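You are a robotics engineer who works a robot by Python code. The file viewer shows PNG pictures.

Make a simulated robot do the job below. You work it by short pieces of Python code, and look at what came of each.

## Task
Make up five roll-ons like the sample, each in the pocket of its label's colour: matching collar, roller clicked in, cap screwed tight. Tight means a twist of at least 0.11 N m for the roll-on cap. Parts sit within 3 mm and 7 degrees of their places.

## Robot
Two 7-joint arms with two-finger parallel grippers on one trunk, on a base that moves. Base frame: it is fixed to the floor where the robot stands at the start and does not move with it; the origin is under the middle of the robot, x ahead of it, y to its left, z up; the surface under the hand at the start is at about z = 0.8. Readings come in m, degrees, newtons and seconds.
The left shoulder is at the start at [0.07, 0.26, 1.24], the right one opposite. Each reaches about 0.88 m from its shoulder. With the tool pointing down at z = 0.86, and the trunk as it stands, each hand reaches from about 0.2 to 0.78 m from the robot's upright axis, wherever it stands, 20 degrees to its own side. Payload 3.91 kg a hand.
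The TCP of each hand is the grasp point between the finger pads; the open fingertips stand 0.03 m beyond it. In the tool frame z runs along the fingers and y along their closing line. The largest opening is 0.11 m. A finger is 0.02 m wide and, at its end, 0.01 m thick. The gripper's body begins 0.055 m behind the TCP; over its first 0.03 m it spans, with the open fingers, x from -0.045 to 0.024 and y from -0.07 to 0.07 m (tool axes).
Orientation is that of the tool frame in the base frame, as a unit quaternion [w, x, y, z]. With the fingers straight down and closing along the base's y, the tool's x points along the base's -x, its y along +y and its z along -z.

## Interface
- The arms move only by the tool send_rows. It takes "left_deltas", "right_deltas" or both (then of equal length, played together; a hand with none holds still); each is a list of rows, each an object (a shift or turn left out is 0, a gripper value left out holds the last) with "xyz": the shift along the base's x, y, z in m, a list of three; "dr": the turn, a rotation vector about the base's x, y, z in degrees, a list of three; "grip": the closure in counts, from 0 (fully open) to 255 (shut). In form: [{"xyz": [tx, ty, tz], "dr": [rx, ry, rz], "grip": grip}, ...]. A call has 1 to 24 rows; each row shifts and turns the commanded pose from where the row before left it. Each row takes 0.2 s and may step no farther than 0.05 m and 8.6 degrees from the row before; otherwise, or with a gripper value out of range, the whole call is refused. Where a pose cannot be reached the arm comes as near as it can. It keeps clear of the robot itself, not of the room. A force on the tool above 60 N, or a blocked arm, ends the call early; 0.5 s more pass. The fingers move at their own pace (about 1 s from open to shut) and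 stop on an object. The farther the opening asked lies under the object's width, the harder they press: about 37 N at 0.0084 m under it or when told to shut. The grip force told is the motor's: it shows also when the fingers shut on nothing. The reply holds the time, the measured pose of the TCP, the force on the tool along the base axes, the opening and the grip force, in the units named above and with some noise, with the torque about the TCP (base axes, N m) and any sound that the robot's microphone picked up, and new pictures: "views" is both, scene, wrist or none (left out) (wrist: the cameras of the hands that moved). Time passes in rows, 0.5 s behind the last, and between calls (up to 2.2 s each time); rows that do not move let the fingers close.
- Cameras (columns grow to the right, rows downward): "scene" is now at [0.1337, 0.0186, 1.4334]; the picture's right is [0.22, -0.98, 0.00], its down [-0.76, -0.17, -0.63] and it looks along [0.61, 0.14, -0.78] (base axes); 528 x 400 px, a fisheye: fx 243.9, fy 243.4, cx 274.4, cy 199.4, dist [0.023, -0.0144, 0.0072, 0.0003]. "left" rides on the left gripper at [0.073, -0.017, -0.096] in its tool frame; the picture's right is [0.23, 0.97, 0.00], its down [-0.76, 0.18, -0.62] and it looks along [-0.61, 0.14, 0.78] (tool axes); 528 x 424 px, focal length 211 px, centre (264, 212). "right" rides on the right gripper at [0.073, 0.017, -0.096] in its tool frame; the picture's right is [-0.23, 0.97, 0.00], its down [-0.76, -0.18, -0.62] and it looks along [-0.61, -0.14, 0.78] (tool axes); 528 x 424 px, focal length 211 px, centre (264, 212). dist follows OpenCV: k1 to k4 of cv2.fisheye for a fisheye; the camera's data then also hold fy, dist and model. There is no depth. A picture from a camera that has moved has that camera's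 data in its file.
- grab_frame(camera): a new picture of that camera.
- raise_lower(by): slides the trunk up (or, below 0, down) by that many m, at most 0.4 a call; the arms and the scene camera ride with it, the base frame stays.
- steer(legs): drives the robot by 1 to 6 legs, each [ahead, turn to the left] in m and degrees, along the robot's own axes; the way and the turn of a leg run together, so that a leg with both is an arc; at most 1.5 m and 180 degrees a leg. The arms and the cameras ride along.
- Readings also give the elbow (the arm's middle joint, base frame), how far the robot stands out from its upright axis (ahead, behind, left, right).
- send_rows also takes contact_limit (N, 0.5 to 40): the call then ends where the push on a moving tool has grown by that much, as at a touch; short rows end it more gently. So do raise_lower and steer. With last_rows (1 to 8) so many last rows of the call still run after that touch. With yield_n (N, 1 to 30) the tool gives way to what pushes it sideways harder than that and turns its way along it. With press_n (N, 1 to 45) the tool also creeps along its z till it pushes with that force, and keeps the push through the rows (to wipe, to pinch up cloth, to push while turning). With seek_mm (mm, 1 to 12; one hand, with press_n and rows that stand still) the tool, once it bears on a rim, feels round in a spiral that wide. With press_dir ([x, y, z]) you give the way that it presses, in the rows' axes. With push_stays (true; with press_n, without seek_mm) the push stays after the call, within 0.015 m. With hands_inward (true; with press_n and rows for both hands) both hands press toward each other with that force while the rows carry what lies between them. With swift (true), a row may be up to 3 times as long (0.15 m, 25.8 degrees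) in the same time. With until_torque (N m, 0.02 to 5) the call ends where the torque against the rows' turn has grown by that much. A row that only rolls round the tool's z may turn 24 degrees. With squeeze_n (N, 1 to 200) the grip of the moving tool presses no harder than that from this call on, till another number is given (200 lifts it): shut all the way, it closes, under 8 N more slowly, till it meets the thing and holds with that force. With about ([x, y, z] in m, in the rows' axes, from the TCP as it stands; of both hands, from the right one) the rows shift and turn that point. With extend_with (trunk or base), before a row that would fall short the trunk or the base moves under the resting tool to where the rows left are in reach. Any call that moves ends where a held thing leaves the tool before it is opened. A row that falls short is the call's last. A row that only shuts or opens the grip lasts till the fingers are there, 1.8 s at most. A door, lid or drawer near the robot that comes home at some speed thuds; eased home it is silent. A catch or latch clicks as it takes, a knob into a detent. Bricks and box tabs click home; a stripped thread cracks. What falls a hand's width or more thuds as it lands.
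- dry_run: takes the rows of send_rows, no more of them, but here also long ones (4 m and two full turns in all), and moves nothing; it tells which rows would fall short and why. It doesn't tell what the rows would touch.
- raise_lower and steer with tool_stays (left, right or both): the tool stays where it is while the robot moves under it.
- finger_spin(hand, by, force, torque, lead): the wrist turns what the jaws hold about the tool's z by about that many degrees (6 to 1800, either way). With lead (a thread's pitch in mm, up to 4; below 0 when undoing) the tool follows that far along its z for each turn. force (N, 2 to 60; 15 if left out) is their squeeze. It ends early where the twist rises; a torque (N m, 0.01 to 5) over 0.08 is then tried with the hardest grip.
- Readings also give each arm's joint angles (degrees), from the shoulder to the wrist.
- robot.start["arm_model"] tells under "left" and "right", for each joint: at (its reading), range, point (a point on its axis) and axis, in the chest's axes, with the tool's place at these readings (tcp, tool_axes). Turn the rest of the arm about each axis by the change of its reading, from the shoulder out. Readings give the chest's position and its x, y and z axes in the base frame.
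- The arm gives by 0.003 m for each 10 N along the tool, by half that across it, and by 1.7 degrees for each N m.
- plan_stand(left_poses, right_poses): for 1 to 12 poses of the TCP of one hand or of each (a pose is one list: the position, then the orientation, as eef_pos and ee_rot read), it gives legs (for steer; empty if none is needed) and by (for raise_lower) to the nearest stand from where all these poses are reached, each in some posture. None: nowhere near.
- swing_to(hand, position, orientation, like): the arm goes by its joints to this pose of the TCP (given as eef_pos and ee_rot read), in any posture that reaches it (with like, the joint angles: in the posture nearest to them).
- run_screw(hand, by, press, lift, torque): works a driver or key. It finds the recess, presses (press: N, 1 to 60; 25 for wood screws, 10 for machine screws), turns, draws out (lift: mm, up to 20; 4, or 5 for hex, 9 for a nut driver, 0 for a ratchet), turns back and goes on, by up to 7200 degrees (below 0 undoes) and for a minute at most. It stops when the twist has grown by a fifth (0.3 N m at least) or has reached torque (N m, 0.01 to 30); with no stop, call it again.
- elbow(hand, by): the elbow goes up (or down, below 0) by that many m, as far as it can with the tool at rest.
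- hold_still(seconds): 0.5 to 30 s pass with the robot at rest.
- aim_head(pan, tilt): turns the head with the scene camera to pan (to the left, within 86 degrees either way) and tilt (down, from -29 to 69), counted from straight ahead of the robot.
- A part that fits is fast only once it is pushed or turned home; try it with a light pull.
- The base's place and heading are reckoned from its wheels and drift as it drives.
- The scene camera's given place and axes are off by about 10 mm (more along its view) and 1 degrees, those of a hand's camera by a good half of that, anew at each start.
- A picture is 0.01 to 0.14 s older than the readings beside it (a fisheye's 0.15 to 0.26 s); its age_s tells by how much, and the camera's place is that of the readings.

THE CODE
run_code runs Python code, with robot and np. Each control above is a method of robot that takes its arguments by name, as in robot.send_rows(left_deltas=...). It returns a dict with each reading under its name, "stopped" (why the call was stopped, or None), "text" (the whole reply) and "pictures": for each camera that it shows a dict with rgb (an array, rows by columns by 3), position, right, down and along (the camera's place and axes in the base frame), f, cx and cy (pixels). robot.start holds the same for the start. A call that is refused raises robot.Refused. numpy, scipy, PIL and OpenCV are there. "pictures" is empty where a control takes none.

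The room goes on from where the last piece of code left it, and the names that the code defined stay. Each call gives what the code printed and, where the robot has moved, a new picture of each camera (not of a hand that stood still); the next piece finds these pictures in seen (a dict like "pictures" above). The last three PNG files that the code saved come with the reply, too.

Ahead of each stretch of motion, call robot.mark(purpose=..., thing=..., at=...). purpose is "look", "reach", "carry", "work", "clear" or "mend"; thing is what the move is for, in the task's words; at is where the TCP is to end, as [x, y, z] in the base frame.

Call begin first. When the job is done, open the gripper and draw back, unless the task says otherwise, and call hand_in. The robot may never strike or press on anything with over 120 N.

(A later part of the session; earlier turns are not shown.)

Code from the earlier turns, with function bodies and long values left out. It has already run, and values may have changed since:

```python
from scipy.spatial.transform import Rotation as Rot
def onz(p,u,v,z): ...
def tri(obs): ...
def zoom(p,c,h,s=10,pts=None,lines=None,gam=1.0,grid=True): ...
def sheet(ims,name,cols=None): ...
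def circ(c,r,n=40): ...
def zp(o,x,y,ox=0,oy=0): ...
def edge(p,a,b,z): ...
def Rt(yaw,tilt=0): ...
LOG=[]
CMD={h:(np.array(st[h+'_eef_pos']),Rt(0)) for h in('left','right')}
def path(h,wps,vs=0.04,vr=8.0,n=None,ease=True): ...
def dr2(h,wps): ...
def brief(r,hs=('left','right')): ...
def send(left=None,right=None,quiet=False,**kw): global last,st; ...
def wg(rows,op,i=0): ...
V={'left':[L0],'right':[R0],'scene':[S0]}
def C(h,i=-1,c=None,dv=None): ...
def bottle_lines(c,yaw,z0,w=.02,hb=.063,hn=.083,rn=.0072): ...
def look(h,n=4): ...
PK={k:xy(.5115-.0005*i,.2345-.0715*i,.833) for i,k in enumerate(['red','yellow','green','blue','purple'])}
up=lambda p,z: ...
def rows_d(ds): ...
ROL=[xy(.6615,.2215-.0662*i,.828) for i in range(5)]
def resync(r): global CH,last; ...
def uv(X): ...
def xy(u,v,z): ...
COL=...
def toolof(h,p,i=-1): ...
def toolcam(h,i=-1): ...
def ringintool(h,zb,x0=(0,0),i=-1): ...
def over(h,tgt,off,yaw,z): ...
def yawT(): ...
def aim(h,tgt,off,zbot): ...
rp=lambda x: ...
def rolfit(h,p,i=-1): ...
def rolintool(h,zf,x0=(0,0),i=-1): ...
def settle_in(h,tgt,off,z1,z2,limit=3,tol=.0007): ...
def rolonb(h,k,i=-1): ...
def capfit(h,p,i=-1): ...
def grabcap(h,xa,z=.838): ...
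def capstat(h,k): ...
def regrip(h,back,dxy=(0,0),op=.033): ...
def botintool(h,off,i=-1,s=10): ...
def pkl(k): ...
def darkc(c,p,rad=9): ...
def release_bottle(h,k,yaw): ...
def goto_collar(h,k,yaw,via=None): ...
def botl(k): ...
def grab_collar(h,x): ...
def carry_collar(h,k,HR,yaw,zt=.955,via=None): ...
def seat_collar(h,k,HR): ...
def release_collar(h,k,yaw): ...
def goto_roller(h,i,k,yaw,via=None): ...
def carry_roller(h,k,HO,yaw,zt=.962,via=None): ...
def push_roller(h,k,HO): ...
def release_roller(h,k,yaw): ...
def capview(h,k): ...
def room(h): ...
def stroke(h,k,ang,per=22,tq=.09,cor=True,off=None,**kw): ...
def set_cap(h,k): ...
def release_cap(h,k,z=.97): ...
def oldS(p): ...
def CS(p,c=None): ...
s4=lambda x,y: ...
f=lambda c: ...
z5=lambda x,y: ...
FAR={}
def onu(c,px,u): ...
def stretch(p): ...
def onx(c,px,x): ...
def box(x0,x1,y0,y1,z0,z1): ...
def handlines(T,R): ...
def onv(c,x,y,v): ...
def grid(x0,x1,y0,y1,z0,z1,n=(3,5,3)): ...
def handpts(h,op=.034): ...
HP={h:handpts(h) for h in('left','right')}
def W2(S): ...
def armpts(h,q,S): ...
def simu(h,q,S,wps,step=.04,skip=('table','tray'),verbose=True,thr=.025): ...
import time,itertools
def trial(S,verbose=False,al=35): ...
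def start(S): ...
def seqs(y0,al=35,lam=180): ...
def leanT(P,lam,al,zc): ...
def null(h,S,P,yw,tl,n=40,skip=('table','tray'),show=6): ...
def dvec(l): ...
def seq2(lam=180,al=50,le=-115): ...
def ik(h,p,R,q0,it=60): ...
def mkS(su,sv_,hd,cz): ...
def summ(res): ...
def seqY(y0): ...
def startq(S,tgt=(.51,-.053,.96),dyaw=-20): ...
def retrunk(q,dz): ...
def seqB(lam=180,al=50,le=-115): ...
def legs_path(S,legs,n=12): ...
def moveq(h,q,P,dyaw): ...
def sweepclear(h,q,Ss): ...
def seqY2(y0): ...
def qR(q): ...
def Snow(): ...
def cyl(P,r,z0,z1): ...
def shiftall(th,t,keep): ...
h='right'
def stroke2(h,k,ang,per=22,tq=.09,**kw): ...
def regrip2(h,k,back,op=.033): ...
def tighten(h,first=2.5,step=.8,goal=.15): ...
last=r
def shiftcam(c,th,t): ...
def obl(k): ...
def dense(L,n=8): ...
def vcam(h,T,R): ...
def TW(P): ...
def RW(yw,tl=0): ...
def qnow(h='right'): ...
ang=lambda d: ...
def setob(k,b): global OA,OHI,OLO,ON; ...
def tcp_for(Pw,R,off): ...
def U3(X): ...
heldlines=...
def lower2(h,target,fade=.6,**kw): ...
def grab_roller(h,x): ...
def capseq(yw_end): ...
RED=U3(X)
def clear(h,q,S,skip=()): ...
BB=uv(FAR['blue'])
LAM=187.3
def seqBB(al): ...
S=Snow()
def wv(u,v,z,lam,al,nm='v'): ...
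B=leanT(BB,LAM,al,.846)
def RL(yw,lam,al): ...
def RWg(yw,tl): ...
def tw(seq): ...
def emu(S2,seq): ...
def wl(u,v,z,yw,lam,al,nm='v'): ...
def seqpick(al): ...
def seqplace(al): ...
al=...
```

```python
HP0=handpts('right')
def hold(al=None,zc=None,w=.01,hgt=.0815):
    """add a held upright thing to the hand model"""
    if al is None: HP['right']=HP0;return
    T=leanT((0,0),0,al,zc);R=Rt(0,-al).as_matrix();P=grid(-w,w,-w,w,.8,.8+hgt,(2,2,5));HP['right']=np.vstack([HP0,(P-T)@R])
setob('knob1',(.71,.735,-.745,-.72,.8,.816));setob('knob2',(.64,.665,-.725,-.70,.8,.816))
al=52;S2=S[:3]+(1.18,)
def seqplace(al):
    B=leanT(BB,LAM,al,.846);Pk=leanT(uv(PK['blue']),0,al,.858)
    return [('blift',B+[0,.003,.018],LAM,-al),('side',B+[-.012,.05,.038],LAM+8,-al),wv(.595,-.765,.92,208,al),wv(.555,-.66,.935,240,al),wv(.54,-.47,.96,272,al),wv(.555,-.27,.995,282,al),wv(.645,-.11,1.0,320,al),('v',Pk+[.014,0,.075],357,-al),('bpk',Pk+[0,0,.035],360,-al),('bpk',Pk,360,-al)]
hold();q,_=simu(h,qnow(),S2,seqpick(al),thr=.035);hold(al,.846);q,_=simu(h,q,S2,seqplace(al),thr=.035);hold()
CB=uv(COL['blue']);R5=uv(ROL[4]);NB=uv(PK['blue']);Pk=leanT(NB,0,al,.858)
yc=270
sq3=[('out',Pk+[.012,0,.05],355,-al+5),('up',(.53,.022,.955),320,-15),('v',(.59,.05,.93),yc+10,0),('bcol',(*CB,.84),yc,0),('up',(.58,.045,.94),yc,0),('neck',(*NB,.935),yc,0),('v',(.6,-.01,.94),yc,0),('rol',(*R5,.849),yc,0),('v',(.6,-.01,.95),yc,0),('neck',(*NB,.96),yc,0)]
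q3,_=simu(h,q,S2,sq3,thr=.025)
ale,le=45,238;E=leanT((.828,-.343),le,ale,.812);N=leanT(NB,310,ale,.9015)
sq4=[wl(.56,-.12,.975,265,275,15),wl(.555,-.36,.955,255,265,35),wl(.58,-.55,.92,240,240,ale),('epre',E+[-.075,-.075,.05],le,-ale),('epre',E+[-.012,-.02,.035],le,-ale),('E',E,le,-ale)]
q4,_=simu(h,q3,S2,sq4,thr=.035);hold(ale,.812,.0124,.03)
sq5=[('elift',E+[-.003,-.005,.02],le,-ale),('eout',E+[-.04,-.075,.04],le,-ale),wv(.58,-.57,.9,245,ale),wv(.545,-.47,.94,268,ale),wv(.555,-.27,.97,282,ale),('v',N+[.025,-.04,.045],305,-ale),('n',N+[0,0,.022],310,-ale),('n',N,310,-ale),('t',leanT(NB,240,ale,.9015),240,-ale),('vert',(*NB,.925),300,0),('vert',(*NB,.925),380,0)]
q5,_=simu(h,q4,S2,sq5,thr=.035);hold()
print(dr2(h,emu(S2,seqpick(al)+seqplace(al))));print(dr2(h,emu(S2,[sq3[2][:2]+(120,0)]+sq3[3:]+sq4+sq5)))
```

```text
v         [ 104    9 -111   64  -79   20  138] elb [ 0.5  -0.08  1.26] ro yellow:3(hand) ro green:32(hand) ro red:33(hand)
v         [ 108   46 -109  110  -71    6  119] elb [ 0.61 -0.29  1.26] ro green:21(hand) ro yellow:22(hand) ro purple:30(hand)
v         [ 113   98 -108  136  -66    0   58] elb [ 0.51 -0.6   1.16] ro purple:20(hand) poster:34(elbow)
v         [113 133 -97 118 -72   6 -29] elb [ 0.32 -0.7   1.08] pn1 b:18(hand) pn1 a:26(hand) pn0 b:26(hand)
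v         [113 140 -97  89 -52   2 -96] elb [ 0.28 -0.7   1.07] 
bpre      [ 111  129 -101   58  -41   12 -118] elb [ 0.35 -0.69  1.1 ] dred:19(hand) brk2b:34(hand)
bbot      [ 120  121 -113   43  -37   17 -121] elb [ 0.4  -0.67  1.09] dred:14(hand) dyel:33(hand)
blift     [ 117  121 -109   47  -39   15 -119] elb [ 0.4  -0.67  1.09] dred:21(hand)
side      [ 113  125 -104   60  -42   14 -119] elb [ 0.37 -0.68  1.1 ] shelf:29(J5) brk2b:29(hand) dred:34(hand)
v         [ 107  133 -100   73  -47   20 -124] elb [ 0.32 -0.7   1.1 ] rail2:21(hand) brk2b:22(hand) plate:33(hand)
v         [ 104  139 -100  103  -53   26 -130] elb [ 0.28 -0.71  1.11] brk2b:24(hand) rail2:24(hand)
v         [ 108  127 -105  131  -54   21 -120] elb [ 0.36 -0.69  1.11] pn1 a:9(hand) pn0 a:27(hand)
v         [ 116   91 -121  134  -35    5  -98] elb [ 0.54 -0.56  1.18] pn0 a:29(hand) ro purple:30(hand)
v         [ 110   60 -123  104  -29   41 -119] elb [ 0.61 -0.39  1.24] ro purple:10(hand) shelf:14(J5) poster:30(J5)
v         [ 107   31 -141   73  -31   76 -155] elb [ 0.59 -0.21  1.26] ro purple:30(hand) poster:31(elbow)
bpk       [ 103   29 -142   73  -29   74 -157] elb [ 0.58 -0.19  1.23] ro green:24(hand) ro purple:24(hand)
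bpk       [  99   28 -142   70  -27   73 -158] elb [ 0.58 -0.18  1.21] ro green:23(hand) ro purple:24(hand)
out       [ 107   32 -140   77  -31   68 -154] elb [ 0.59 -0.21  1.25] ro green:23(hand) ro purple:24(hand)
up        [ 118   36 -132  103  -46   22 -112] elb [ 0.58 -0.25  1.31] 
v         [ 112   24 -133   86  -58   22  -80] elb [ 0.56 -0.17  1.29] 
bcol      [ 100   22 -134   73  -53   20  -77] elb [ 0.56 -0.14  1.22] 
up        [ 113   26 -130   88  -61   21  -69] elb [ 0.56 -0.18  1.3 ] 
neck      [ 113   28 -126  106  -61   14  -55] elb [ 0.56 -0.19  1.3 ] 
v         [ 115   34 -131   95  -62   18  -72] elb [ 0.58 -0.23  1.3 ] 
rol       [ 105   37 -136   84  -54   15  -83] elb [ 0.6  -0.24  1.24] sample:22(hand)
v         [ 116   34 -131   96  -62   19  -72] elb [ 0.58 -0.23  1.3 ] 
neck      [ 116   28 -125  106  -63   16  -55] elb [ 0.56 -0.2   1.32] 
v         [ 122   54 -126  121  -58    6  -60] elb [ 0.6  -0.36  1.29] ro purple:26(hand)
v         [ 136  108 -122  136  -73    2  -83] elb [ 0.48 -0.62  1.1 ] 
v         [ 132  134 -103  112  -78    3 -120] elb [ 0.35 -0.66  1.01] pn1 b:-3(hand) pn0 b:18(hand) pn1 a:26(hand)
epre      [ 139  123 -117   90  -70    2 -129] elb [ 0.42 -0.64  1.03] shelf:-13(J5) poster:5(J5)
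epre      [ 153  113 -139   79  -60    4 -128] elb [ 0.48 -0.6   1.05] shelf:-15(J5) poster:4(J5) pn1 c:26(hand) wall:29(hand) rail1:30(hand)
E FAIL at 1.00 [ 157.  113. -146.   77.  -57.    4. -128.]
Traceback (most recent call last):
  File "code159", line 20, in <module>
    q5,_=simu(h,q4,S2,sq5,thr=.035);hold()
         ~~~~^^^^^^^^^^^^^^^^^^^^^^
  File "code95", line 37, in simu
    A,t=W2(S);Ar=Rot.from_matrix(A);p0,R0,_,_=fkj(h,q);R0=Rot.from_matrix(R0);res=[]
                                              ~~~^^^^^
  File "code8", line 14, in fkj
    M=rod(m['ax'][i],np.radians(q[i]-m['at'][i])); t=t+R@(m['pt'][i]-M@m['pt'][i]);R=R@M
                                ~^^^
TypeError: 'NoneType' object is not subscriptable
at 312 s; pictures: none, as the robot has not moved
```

```python
hold()
robot.mark(purpose='reach',thing='blue bottle',at=list(TW(leanT(BB,LAM,al,.846))))
r=robot.raise_lower(by=-.09,tool_stays='right');resync(r);brief(r,['right']);S=Snow();print(S)
def seqpick(al):
    B=leanT(BB,LAM,al,.846);d=dvec(LAM)
    return [wl(.565,.09,.97,66,270,3),wl(.56,-.07,.972,86,270,12),wl(.545,-.33,.972,120,268,30),wl(.55,-.56,.955,152,250,38),wl(.565,-.72,.925,178,205,al-3),('bpre',B+d*.05+[0,0,.048],LAM,-al)]
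sq1=seqpick(al);B=leanT(BB,LAM,al,.846)
simu(h,qnow(),S,sq1+[('bbot',B,LAM,-al)],thr=.035);print(dr2(h,tw(sq1+[('bbot',B,LAM,-al)])));print(len(path(h,tw(sq1),vs=.046,vr=8.2)))
```

```text
t=314.2 stopped=None
 right: p=[0.47, 0.2684, 0.9651] yaw=68.2 F=[-0.4, 0.5, 0.7] T=[-0.02, -0.02, -0.01] op=0.0396 gf=0.1 q=[102.9, 8.7, -110.6, 63.2, -79.4, 19.8, 137.6]
(-0.007129097914754766, -0.22412251822768725, 49.69757782701642, 1.1853)
v         [ 105   23 -110   77  -76   16  128] elb [ 0.56 -0.15  1.27] ro yellow:24(hand) ro green:29(hand)
v         [ 108   49 -108  113  -70    5  118] elb [ 0.61 -0.31  1.26] ro purple:30(hand) ro green:30(hand)
v         [ 115   98 -106  139  -69    3   62] elb [ 0.51 -0.6   1.17] ro purple:27(hand)
v         [115 133 -93 120 -79  13 -21] elb [ 0.33 -0.69  1.09] 
v         [116 140 -94  88 -59   4 -94] elb [ 0.28 -0.7   1.07] 
bpre      [ 112  130  -99   60  -45   10 -120] elb [ 0.34 -0.69  1.1 ] dred:27(hand) brk2b:30(hand)
bbot      [ 122  121 -113   41  -39   16 -124] elb [ 0.41 -0.66  1.09] dred:14(hand) dyel:32(hand)
every row is in reach
25
at 314 s; pictures: scene, left
```

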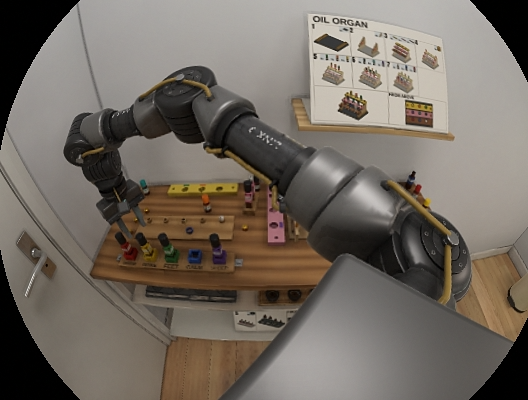

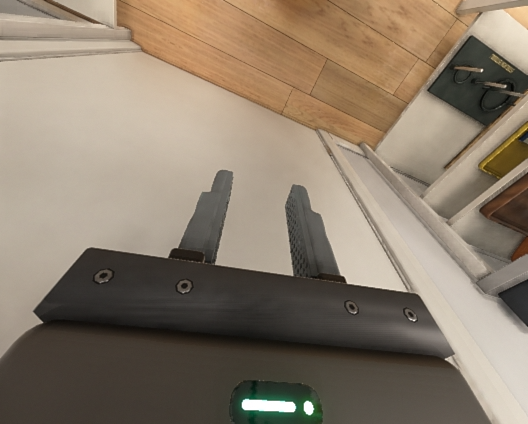

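```python
rows=wg(path(h,tw(sq1[:5]),vs=.044,vr=8.0),.034,4);print(len(rows));send(right=rows);look(h,6);c=C(h);S=Snow();print(S)
print({k_:(round(v_[0]*1e3),v_[1]) for k_,v_ in clear(h,qnow(),S).items() if v_[0]<.06},'elbow',U3(np.array(last['right_elbow'])))
simu(h,qnow(),S,sq1[5:]+[('bbot',B,LAM,-al)],thr=.04)
Ls=bottle_lines(FAR['blue'],7.3+yawT(),.8,.02,.0615,.0815)+[circ(TW(RED),.0108)]
zoom(c,(264,212),(264,212),3,lines=Ls,grid=False).save('a.png')
```

```text
22
t=319.2 stopped=None
 right: p=[0.8215, -0.4993, 0.9242] yaw=179.5 F=[0.1, -0.1, -0.4] T=[-0.02, -0.06, 0.0] op=0.0338 gf=0.1 q=[107.1, 139.1, -98.8, 89.0, -47.9, 9.1, -89.1]
 right joints allow a turn about the tool's z of: [270.0, -130.0]
right view 59 T [ 0.8218 -0.4989  0.9253] cmd [ 0.8194 -0.4963  0.925 ] yaw 179.5 [0.6042 0.4585]
(-0.006409281406984255, -0.224582805306738, 49.69757782701642, 1.1838)
{'shelf': (49, 'hand'), 'brk2b': (37, 'hand')} elbow [ 0.2797 -0.7088  1.1001]
bpre      [ 105  130 -104   62  -36   14 -112] elb [ 0.34 -0.7   1.12] dred:27(hand) brk2b:29(hand)
bbot      [ 116  121 -118   45  -32   19 -115] elb [ 0.4  -0.67  1.1 ] dred:14(hand) dyel:33(hand) wall:39(hand)
at 319 s; pictures: scene, right, a.png
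```

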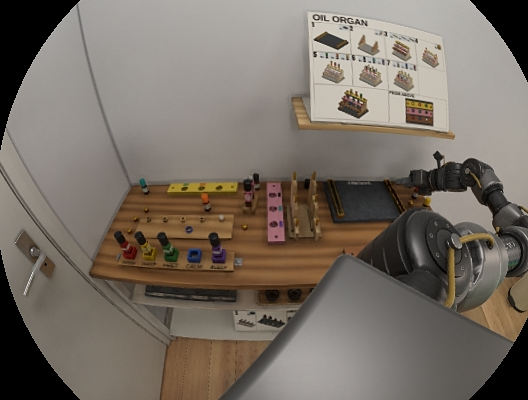

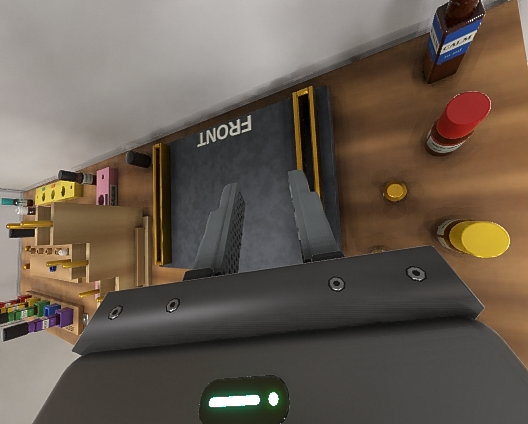

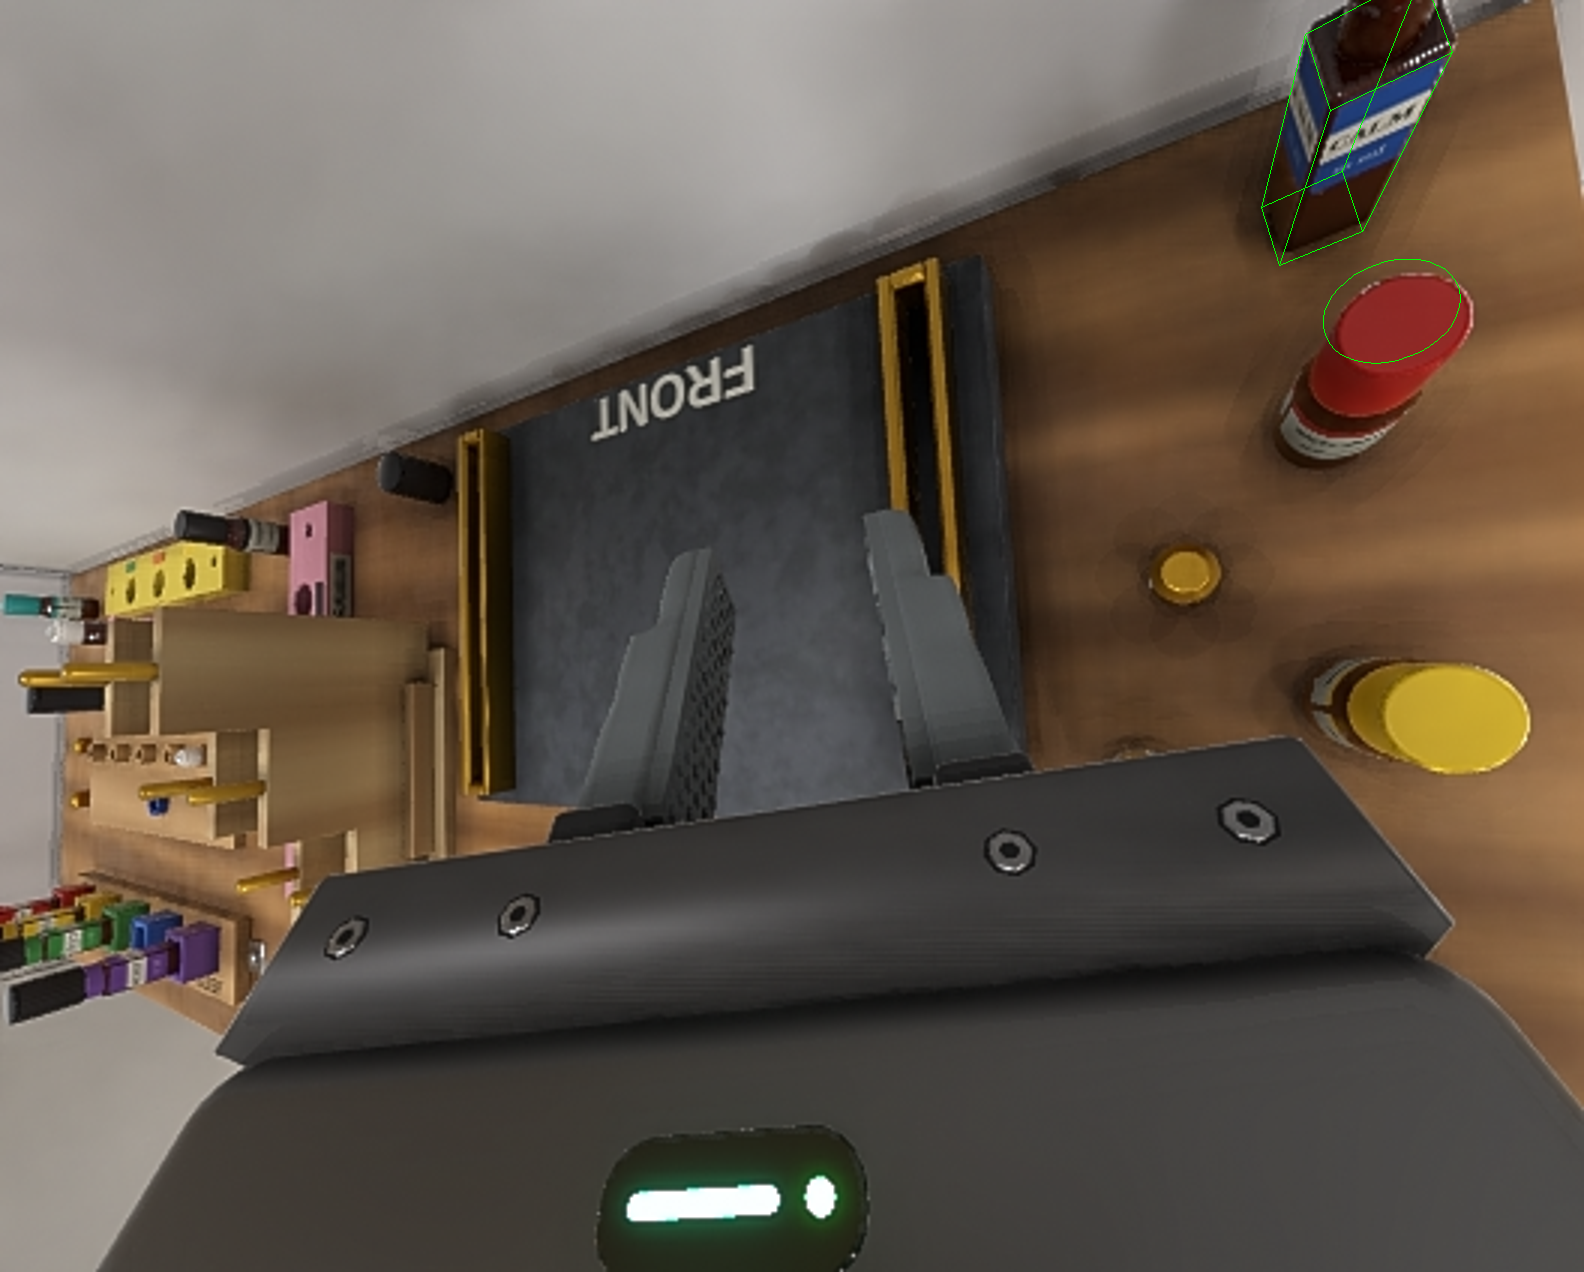

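```python
iE1=len(V[h])-1
send(right=path(h,tw(sq1[5:]),vs=.035,vr=7));look(h,8);c=C(h);iB1=len(V[h])-1
print({k_:(round(v_[0]*1e3),v_[1]) for k_,v_ in clear(h,qnow(),Snow()).items() if v_[0]<.06})
sheet([zoom(c,up(FAR['blue'],.85),(36,46),10,gam=.6),zoom(c,up(FAR['blue'],.85),(36,46),10,gam=.6,lines=Ls)],'a.png')
```

```text
t=320.8 stopped=None
 right: p=[0.9065, -0.6099, 0.9166] yaw=-159.7 F=[0.8, -0.1, 0.3] T=[0.02, -0.01, 0.04] op=0.0338 gf=0.0 q=[105.3, 129.4, -104.8, 60.7, -35.3, 15.6, -112.4]
 right joints allow a turn about the tool's z of: [350.0, -120.0]
right view 60 T [ 0.9051 -0.6097  0.9176] cmd [ 0.9033 -0.6085  0.9203] yaw -159.8 [0.7423 0.2686]
{'dred': (27, 'hand'), 'dyel': (51, 'hand')}
a.png 720 920 [(230, 119, 10), (230, 119, 10)]
at 321 s; pictures: scene, right, a.png
```

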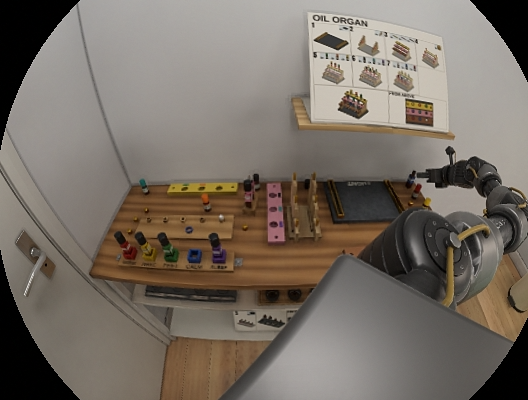

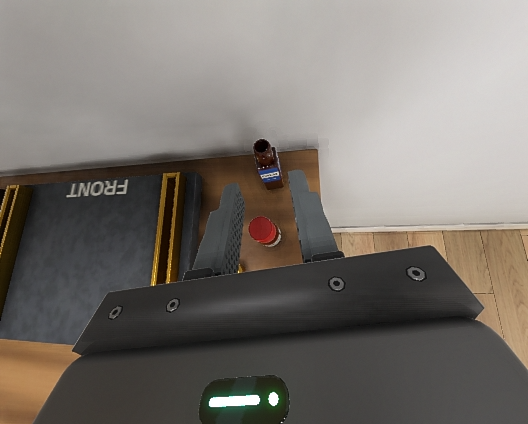

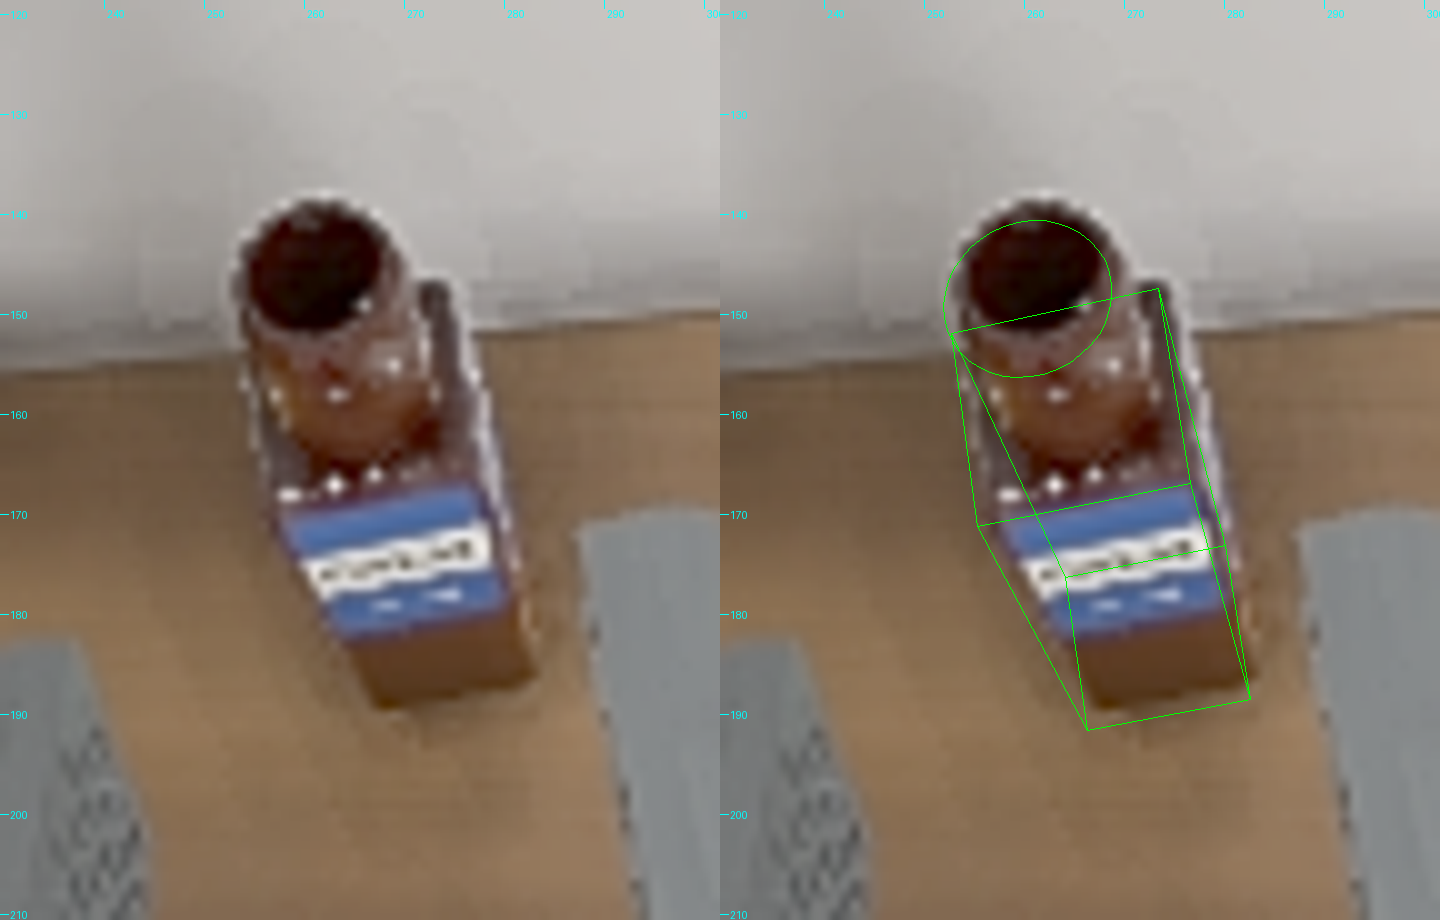

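```python
o=(230,119,10);m_=onz(c,*zp(o,318,268),.8812);cb,w_,yy=edge(c,zp(o,376,713),zp(o,537,680),.8);print('mouth',uv(m_),'from edge',uv(cb),w_,yy-yawT())
g=c['rgb'].astype(float);Y_,X_=np.mgrid[:424,:528]
X,e=tri([(c,262.0,228.6),(C(h,iE1),467.7,107.6)]);print('red top',U3(X),e)
RED=U3(X);setob('dred',(RED[0]-.011,RED[0]+.011,RED[1]-.011,RED[1]+.011,.8,RED[2]+.001))
FAR['blue']=up(m_*.7+cb*.3,.8815);BB=uv(FAR['blue']);B=leanT(BB,LAM,al,.847);print(BB,B)
q_,res=simu(h,qnow(),Snow(),[('m',B+dvec(LAM)*.014+[0,0,.016],LAM,-al),('bbot',B,LAM,-al)],thr=.04)
if q_ is not None and res[-1][2]['dred'][0]>.010:
    e_=c['T']-CMD[h][0];Tb=TW(B)-.4*e_;Rb_=CMD[h][1]
    send(right=path(h,[(Tb+TW(B+dvec(LAM)*.014+[0,0,.016])-TW(B),Rb_)],vs=.025));look(h,6);c=C(h);print('axis in tool',toolof(h,up(FAR['blue'],.855)),'to go',(TW(B)-c['T'])*1e3)
    Ls=bottle_lines(FAR['blue'],7.3+yawT(),.8,.02,.0615,.0815);zoom(c,up(FAR['blue'],.85),(36,46),10,gam=.6,lines=Ls).save('a.png')
```

```text
mouth [ 0.8234 -0.7789] from edge [ 0.8226 -0.7788] 0.019719085815962448 8.307409594662946
red top [ 0.7557 -0.7756  0.8645] [array([-0.4, -0.7]), array([0.7, 0.9])]
[ 0.8232 -0.7788] [ 0.8058 -0.7811  0.8733]
m         [ 112  123 -113   50  -33   18 -114] elb [ 0.39 -0.68  1.11] dred:22(hand) dyel:39(hand)
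bbot      [ 117  120 -118   43  -31   20 -115] elb [ 0.41 -0.67  1.1 ] dred:11(hand) dyel:35(hand) wall:37(hand)
t=321.8 stopped=None
 right: p=[0.9394, -0.5975, 0.8902] yaw=-160.0 F=[0.2, -0.4, -0.5] T=[0.06, -0.02, -0.02] op=0.0338 gf=0.0 q=[111.8, 122.8, -113.3, 50.0, -32.2, 18.6, -113.6]
 right joints allow a turn about the tool's z of: [360.0, -110.0]
right view 61 T [ 0.9388 -0.5969  0.889 ] cmd [ 0.9393 -0.5964  0.8904] yaw -160.0 [0.7427 0.2684]
axis in tool [-0.0068  0.0007  0.0466] to go [ 14.4333   4.665  -15.6077]
at 322 s; pictures: scene, right, a.png
```

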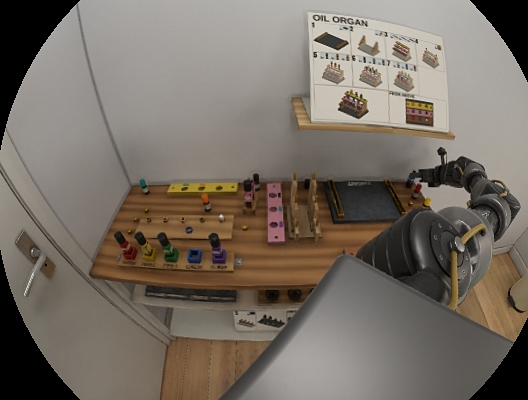

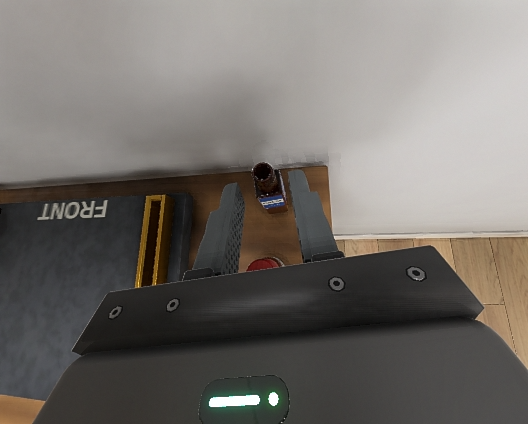

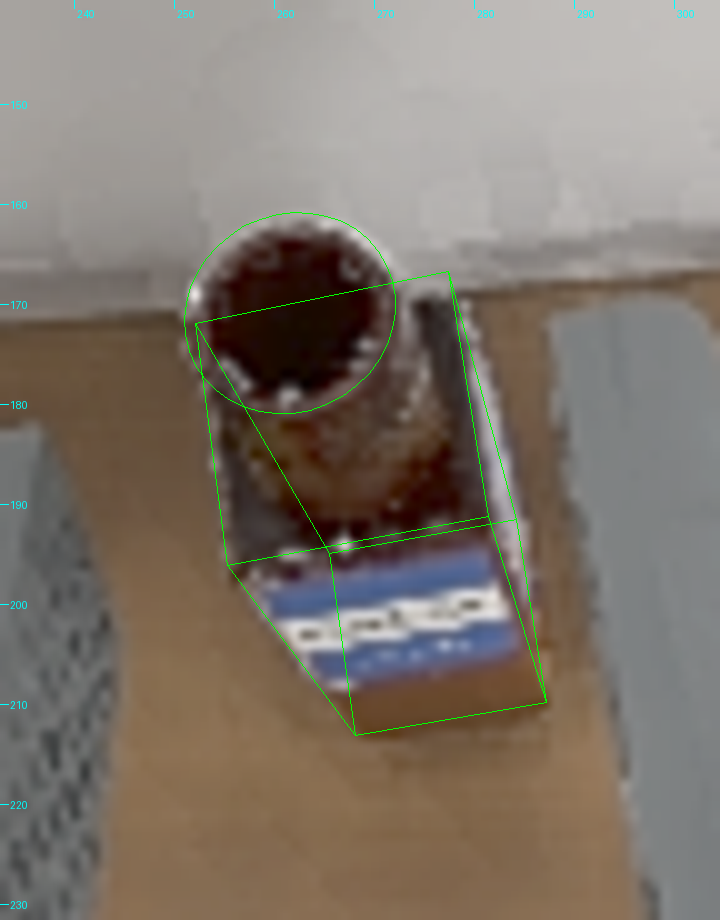

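```python
d=TW(B)-c['T'];r=send(right=rows_d([d/4]*4),contact_limit=2);look(h,6);c=C(h);off=toolof(h,up(FAR['blue'],.855));print('axis in tool',off,'to go',(TW(B)-c['T'])*1e3)
if not r['stopped'] and abs(off[1])<.002:
    send(right=[{'grip':255}],squeeze_n=14);look(h,8);c=C(h)
sheet([zoom(c,(268,208),(32,42),11,gam=.6),zoom(c,(268,208),(32,42),11,gam=.6,lines=Ls)],'a.png')
```

```text
t=323.3 stopped=None
 right: p=[0.9546, -0.5914, 0.8715] yaw=-160.1 F=[0.9, -1.1, 0.9] T=[-0.02, 0.0, 0.01] op=0.0338 gf=0.0 q=[116.6, 119.5, -119.4, 43.4, -30.5, 21.1, -114.3]
 right joints allow a turn about the tool's z of: [360.0, -100.0]
right view 62 T [ 0.9529 -0.5915  0.8721] cmd [ 0.9537 -0.5917  0.8748] yaw -160.0 [0.7426 0.267 ]
axis in tool [-0.0027  0.0009  0.0244] to go [ 0.3615 -0.6881  1.2746]
t=326.0 stopped=None
 right: p=[0.953, -0.5933, 0.8735] yaw=-160.3 F=[0.3, -0.2, -0.2] T=[0.01, 0.03, 0.01] op=0.0204 gf=11.1 q=[116.4, 119.8, -119.0, 44.1, -30.3, 20.5, -114.0]
 left_mean force: [0.06, -0.09, 0.11]
 right_mean force: [0.03, 0.13, 0.07]
 right joints allow a turn about the tool's z of: [360.0, -100.0]
right view 63 T [ 0.9528 -0.5919  0.8733] cmd [ 0.9537 -0.5917  0.8748] yaw -160.3 [0.7461 0.2634]
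a.png 704 924 [(236, 166, 11), (236, 166, 11)]
at 326 s; pictures: scene, right, a.png
```

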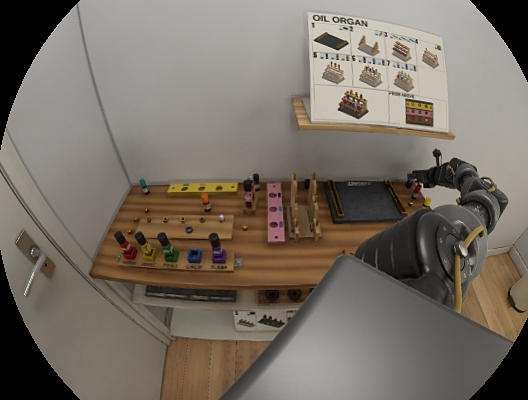

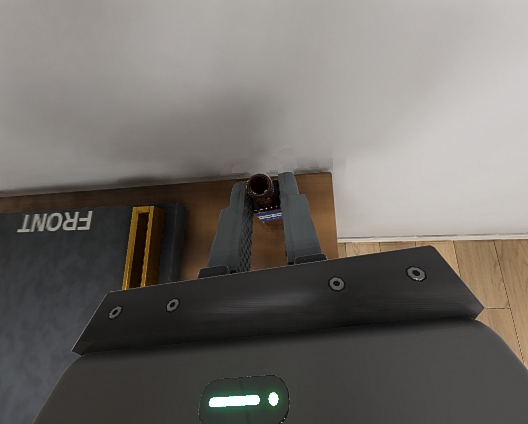

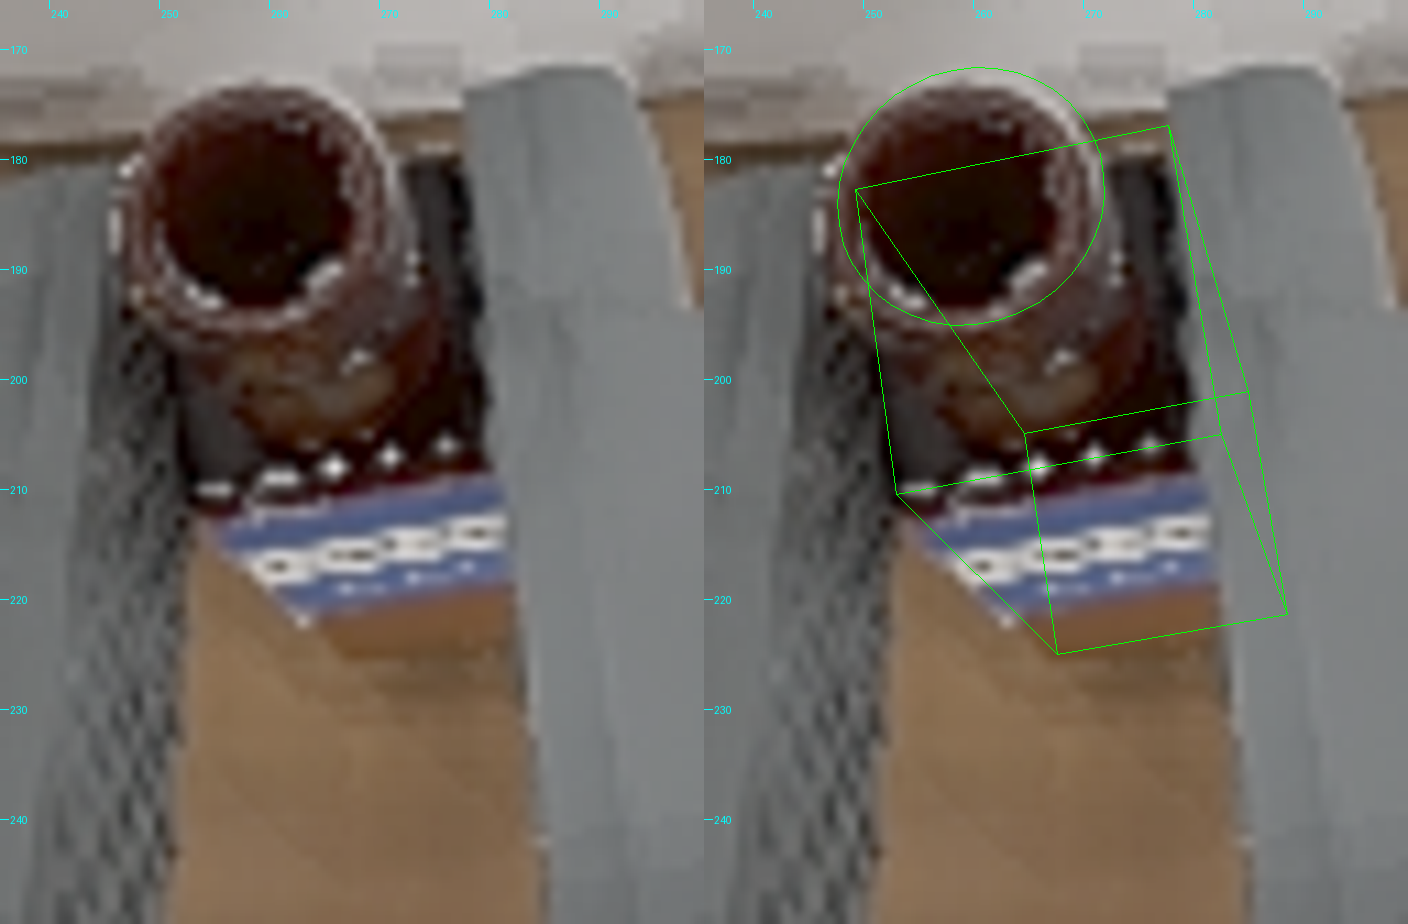

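```python
iB2=len(V[h])-1;k='blue'
HBb=toolof(h,up(FAR['blue'],.8));top=toolof(h,onz(c,258.5,184.3,.8815));print(HBb,top);HBb[1]=0;top[1]=0;AXb=(top-HBb)/np.linalg.norm(top-HBb)
alb=np.degrees(np.arctan2(AXb[0],-AXb[2]));print('axis',AXb,'lean',alb,'now',c['R']@AXb)
hold(al,.847);p0=U3(CMD[h][0]);NB=uv(PK['blue'])
Pk=U3(tcp_for(up(PK[k],.845),RW(360,-alb),HBb))
sqA=[('blift',p0+[0,.002,.018],LAM,-al),('side',p0+[-.01,.05,.04],LAM+8,-al),wv(.595,-.765,.925,208,al),wv(.555,-.67,.95,243,al),wv(.54,-.48,.985,277,al)]
sqB=[wv(.545,-.27,1.015,280,al),('v',(.525,-.005,1.012),303,-al),('v',(.527,.019,.985),342,-alb),('bpk',Pk+[0,0,.028],360,-alb),('bpk',Pk,360,-alb)]
simu(h,qnow(),Snow(),sqA+sqB+[('in',Pk-[0,0,.033],360,-alb)],thr=.032);print(dr2(h,tw(sqA+sqB+[('in',Pk-[0,0,.036],360,-alb)])))
rows=path(h,tw(sqA+sqB),vs=.04,vr=7.5);print(len(rows))
```

```text
[-0.0471  0.0004  0.0589] [ 0.0171 -0.0003  0.0087]
axis [ 0.7876  0.     -0.6161] lean 51.96516199165973 now [-0.0063  0.0001  1.    ]
blift     [ 112  120 -114   47  -32   19 -112] elb [ 0.4  -0.67  1.11] dred:18(hand) shelf:30(J5)
side      [ 107  123 -108   60  -35   18 -113] elb [ 0.38 -0.69  1.12] shelf:22(J5) brk2b:25(hand)
v         [ 101  133 -104   75  -38   23 -118] elb [ 0.32 -0.71  1.13] brk2b:18(hand) rail2:25(hand)
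v         [  93  138 -101  103  -43   33 -128] elb [ 0.28 -0.72  1.16] brk2b:20(hand) shelf:26(hand) rail2:30(hand)
v         [  92  126  -97  131  -45   28 -122] elb [ 0.36 -0.7   1.17] 
v         [ 98  91 -99 136 -37   3 -94] elb [ 0.54 -0.56  1.18] 
v         [  96   67 -100  114  -36   21 -107] elb [ 0.61 -0.42  1.2 ] shelf:12(elbow) poster:13(elbow) ro purple:26(hand)
v         [ 101   45 -114   84  -50   58 -149] elb [ 0.61 -0.28  1.23] poster:10(elbow) shelf:11(elbow)
bpk       [ 103   30 -134   70  -50   74 -171] elb [ 0.58 -0.19  1.24] 
bpk       [ 100   29 -134   69  -47   73 -171] elb [ 0.58 -0.19  1.22] ro green:24(hand) ro purple:24(hand)
in        [  96   28 -135   66  -44   73 -171] elb [ 0.58 -0.18  1.2 ] ro green:23(hand) ro purple:24(hand)
every row is in reach
32
at 326 s; pictures: scene
```

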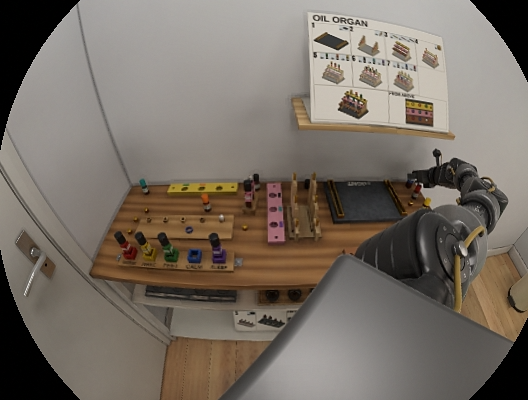

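```python
sqA=[('blift',p0+[0,.002,.018],LAM,-al),('side',p0+[-.012,.048,.038],LAM+8,-al),wv(.59,-.765,.918,208,al),wv(.555,-.68,.928,240,al),wv(.54,-.58,.935,262,al)]
S=Snow();qa,_=simu(h,qnow(),S,sqA,thr=.032)
for dz in(.065,.085):
    S2=S[:3]+(S[3]+dz,);print('--',dz)
    sqB=[wv(.54,-.46,1.005,277,al),wv(.545,-.27,1.015,280,al),('v',(.525,-.005,1.012),303,-al),('v',(.527,.019,.985),342,-alb),('bpk',Pk+[0,0,.028],360,-alb),('bpk',Pk,360,-alb)]
    tail=[('in',Pk-[0,0,.04],360,-alb),('t',Pk+[.01,.01,-.04],364,-alb-3)]
    simu(h,qa,S2,sqB+tail,thr=.032);print(dr2(h,tw(sqA)+emu(S2,sqB+tail)))
```

```text
blift     [ 112  120 -114   47  -32   19 -112] elb [ 0.4  -0.67  1.11] dred:18(hand) shelf:30(J5)
side      [ 107  124 -109   60  -35   18 -113] elb [ 0.38 -0.69  1.12] shelf:25(J5) brk2b:28(hand)
v         [ 102  133 -105   76  -37   23 -118] elb [ 0.31 -0.71  1.13] rail2:18(hand) brk2b:22(hand) plate:31(hand)
v         [  95  138 -105  100  -41   32 -129] elb [ 0.28 -0.72  1.15] rail2:20(hand) brk2b:29(hand)
v         [  93  135 -106  118  -43   30 -132] elb [ 0.3  -0.71  1.16] 
-- 0.065
v         [  97  122 -110  130  -42   22 -126] elb [ 0.38 -0.69  1.22] 
v         [ 104   89 -123  133  -25   -2 -105] elb [ 0.55 -0.56  1.24] 
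v         [ 102   63 -123  111  -20   19 -110] elb [ 0.61 -0.4   1.27] ro purple:26(hand)
v         [ 101   41 -132   83  -25   59 -140] elb [ 0.61 -0.26  1.29] 
bpk       [  98   28 -144   69  -24   73 -156] elb [ 0.58 -0.18  1.27] 
bpk       [  94   27 -144   66  -22   73 -157] elb [ 0.58 -0.18  1.25] ro green:24(hand) ro purple:24(hand)
in        [  89   25 -144   61  -20   73 -158] elb [ 0.57 -0.17  1.22] ro green:23(hand) ro purple:24(hand)
t         [  85   20 -146   48  -23   85 -164] elb [ 0.55 -0.14  1.19] ro green:14(hand) ro purple:28(hand)
every row is in reach
-- 0.085
v         [  99  122 -115  129  -40   20 -129] elb [ 0.38 -0.69  1.23] 
v         [ 107   87 -132  131  -19   -2 -108] elb [ 0.55 -0.55  1.26] 
v         [ 103   61 -131  110  -13   19 -110] elb [ 0.61 -0.39  1.3 ] ro purple:26(hand)
v         [ 101   40 -138   82  -16   59 -136] elb [ 0.6  -0.25  1.3 ] 
bpk       [  96   27 -146   68  -17   73 -153] elb [ 0.58 -0.18  1.28] 
bpk       [  92   26 -146   64  -16   73 -153] elb [ 0.58 -0.17  1.26] ro green:24(hand) ro purple:24(hand)
in        [  86   24 -146   58  -14   74 -154] elb [ 0.57 -0.16  1.22] ro green:23(hand) ro purple:24(hand)
t         [  82   18 -146   43  -24   86 -167] elb [ 0.54 -0.13  1.19] ro green:14(hand) ro purple:28(hand)
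every row is in reach
at 326 s; pictures: scene
```

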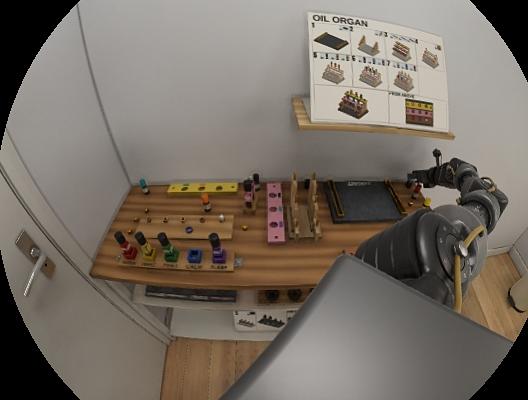

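```python
robot.mark(purpose='carry',thing='blue bottle',at=list(TW(Pk-[0,0,.033])))
CM=CMD[h];rows=rows_d([[0,0,.006]]);CMD[h]=(CM[0]+[0,0,.006],CM[1]);rows+=path(h,tw(sqA),vs=.032,vr=7.5);CMD[h]=CM;print(len(rows))
r=send(right=rows)
def trunk(dz):
    global last
    z0=last['chest position'][2];r=robot.raise_lower(by=dz);last=r;LOG.append(r)
    for hh in CMD: CMD[hh]=(CMD[hh][0]+[0,0,r['chest position'][2]-z0],CMD[hh][1])
    brief(r,['right']);return r
if not r['stopped'] and r['right_opening']>.019:
    r=trunk(.065);look(h,6);c=C(h);S=Snow();print(S,'e',(c['T']-CMD[h][0])*1e3,'axis',c['R']@AXb)
    zoom(c,(268,203),(32,42),10,gam=.6,lines=heldlines(c,HBb,AXb)).save('a.png')
    simu(h,qnow(),S,sqB+tail[:1],thr=.035);print(dr2(h,tw(sqB+tail[:1])),len(path(h,tw(sqB),vs=.04,vr=7.5)))
```

```text
17
t=330.1 stopped=None
 right: p=[0.6411, -0.3017, 0.9322] yaw=-85.8 F=[0.1, 0.0, -0.5] T=[0.0, 0.01, 0.01] op=0.0204 gf=10.9 q=[94.0, 134.9, -105.9, 117.7, -43.6, 30.4, -132.6]
 right joints allow a turn about the tool's z of: [310.0, -40.0]
t=331.5 stopped=None
 right: p=[0.6393, -0.3024, 0.9976] yaw=-85.8 F=[0.5, 0.1, 0.3] T=[-0.03, 0.0, -0.02] op=0.0204 gf=11.4 q=[94.5, 134.9, -106.3, 117.3, -43.8, 30.7, -132.9]
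right view 64 T [ 0.6406 -0.3023  0.9972] cmd [ 0.6408 -0.3017  1.0008] yaw -85.9 [-0.058   0.7905]
(-0.005739038280514731, -0.22431677118971471, 49.69757782701642, 1.2481) e [-0.1858 -0.6737 -3.6349] axis [ 0.0011 -0.0081  1.    ]
v         [  99  123 -110  131  -43   22 -126] elb [ 0.38 -0.69  1.21] 
v         [ 106   89 -124  133  -25   -2 -104] elb [ 0.55 -0.56  1.24] 
v         [ 102   63 -124  112  -19   19 -110] elb [ 0.61 -0.4   1.27] ro purple:26(hand) shelf:34(J5)
v         [ 101   41 -133   84  -24   58 -139] elb [ 0.61 -0.26  1.29] 
bpk       [  98   28 -144   70  -23   73 -155] elb [ 0.58 -0.18  1.27] ro green:32(hand) ro purple:32(hand)
bpk       [  95   27 -144   67  -21   73 -156] elb [ 0.58 -0.18  1.25] ro green:24(hand) ro purple:24(hand)
in        [  89   25 -144   61  -19   73 -157] elb [ 0.57 -0.17  1.22] ro green:23(hand) ro purple:24(hand)
every row is in reach 21
at 332 s; pictures: scene, right, left, a.png
```

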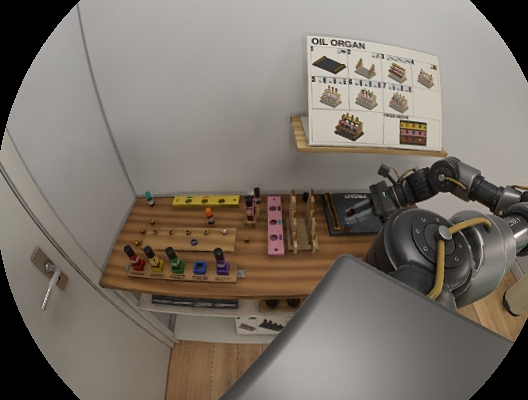

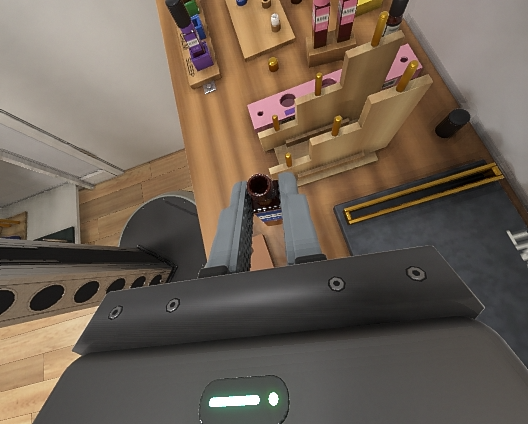

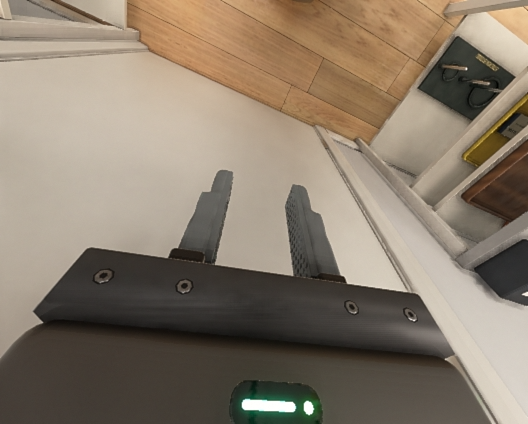

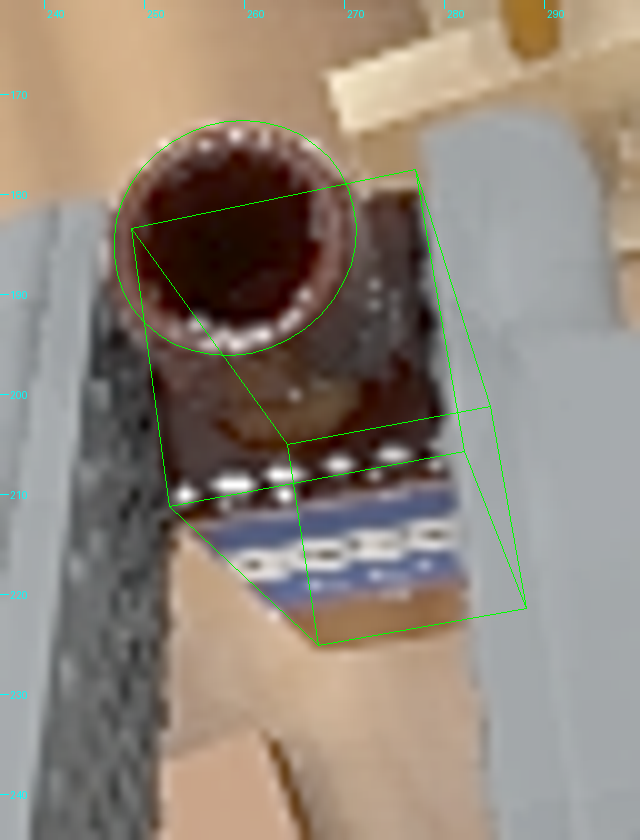

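```python
iE2=len(V[h])-1;CMD[h]=(CMD[h][0]-[0,0,.002],CMD[h][1])
send(right=path(h,tw(sqB),vs=.038,vr=7.2));look(h,8);c=C(h)
print('bottom',U3(c['T']+c['R']@HBb),'axis',c['R']@AXb,'pocket',uv(PK[k]),'e',(c['T']-CMD[h][0])*1e3,'closing line',np.degrees(np.arctan2(c['R'][1,1],c['R'][0,1]))-yawT())
sheet([zoom(c,(270,205),(36,42),11,gam=.6),zoom(c,(270,205),(36,42),11,gam=.6,lines=pkl(k)+heldlines(c,HBb,AXb)[:2])],'a.png')
```

```text
t=336.4 stopped=None
 right: p=[0.5165, 0.1312, 0.9162] yaw=12.4 F=[-0.6, 0.1, -0.3] T=[-0.01, -0.01, 0.0] op=0.0204 gf=11.1 q=[93.7, 27.0, -142.4, 65.3, -26.1, 73.4, -160.2]
 right joints allow a turn about the tool's z of: [360.0, -20.0]
right view 65 T [0.5169 0.1301 0.9167] cmd [0.5143 0.1324 0.9184] yaw 12.3 [-0.7729 -0.1651]
bottom [0.512  0.0165 0.8434] axis [ 0.0048 -0.0012  1.    ] pocket [0.5103 0.0192] e [ 2.6206 -2.3657 -1.7221] closing line 90.1148761053514
a.png 792 924 [(234, 163, 11), (234, 163, 11)]
at 336 s; pictures: scene, right, a.png
```

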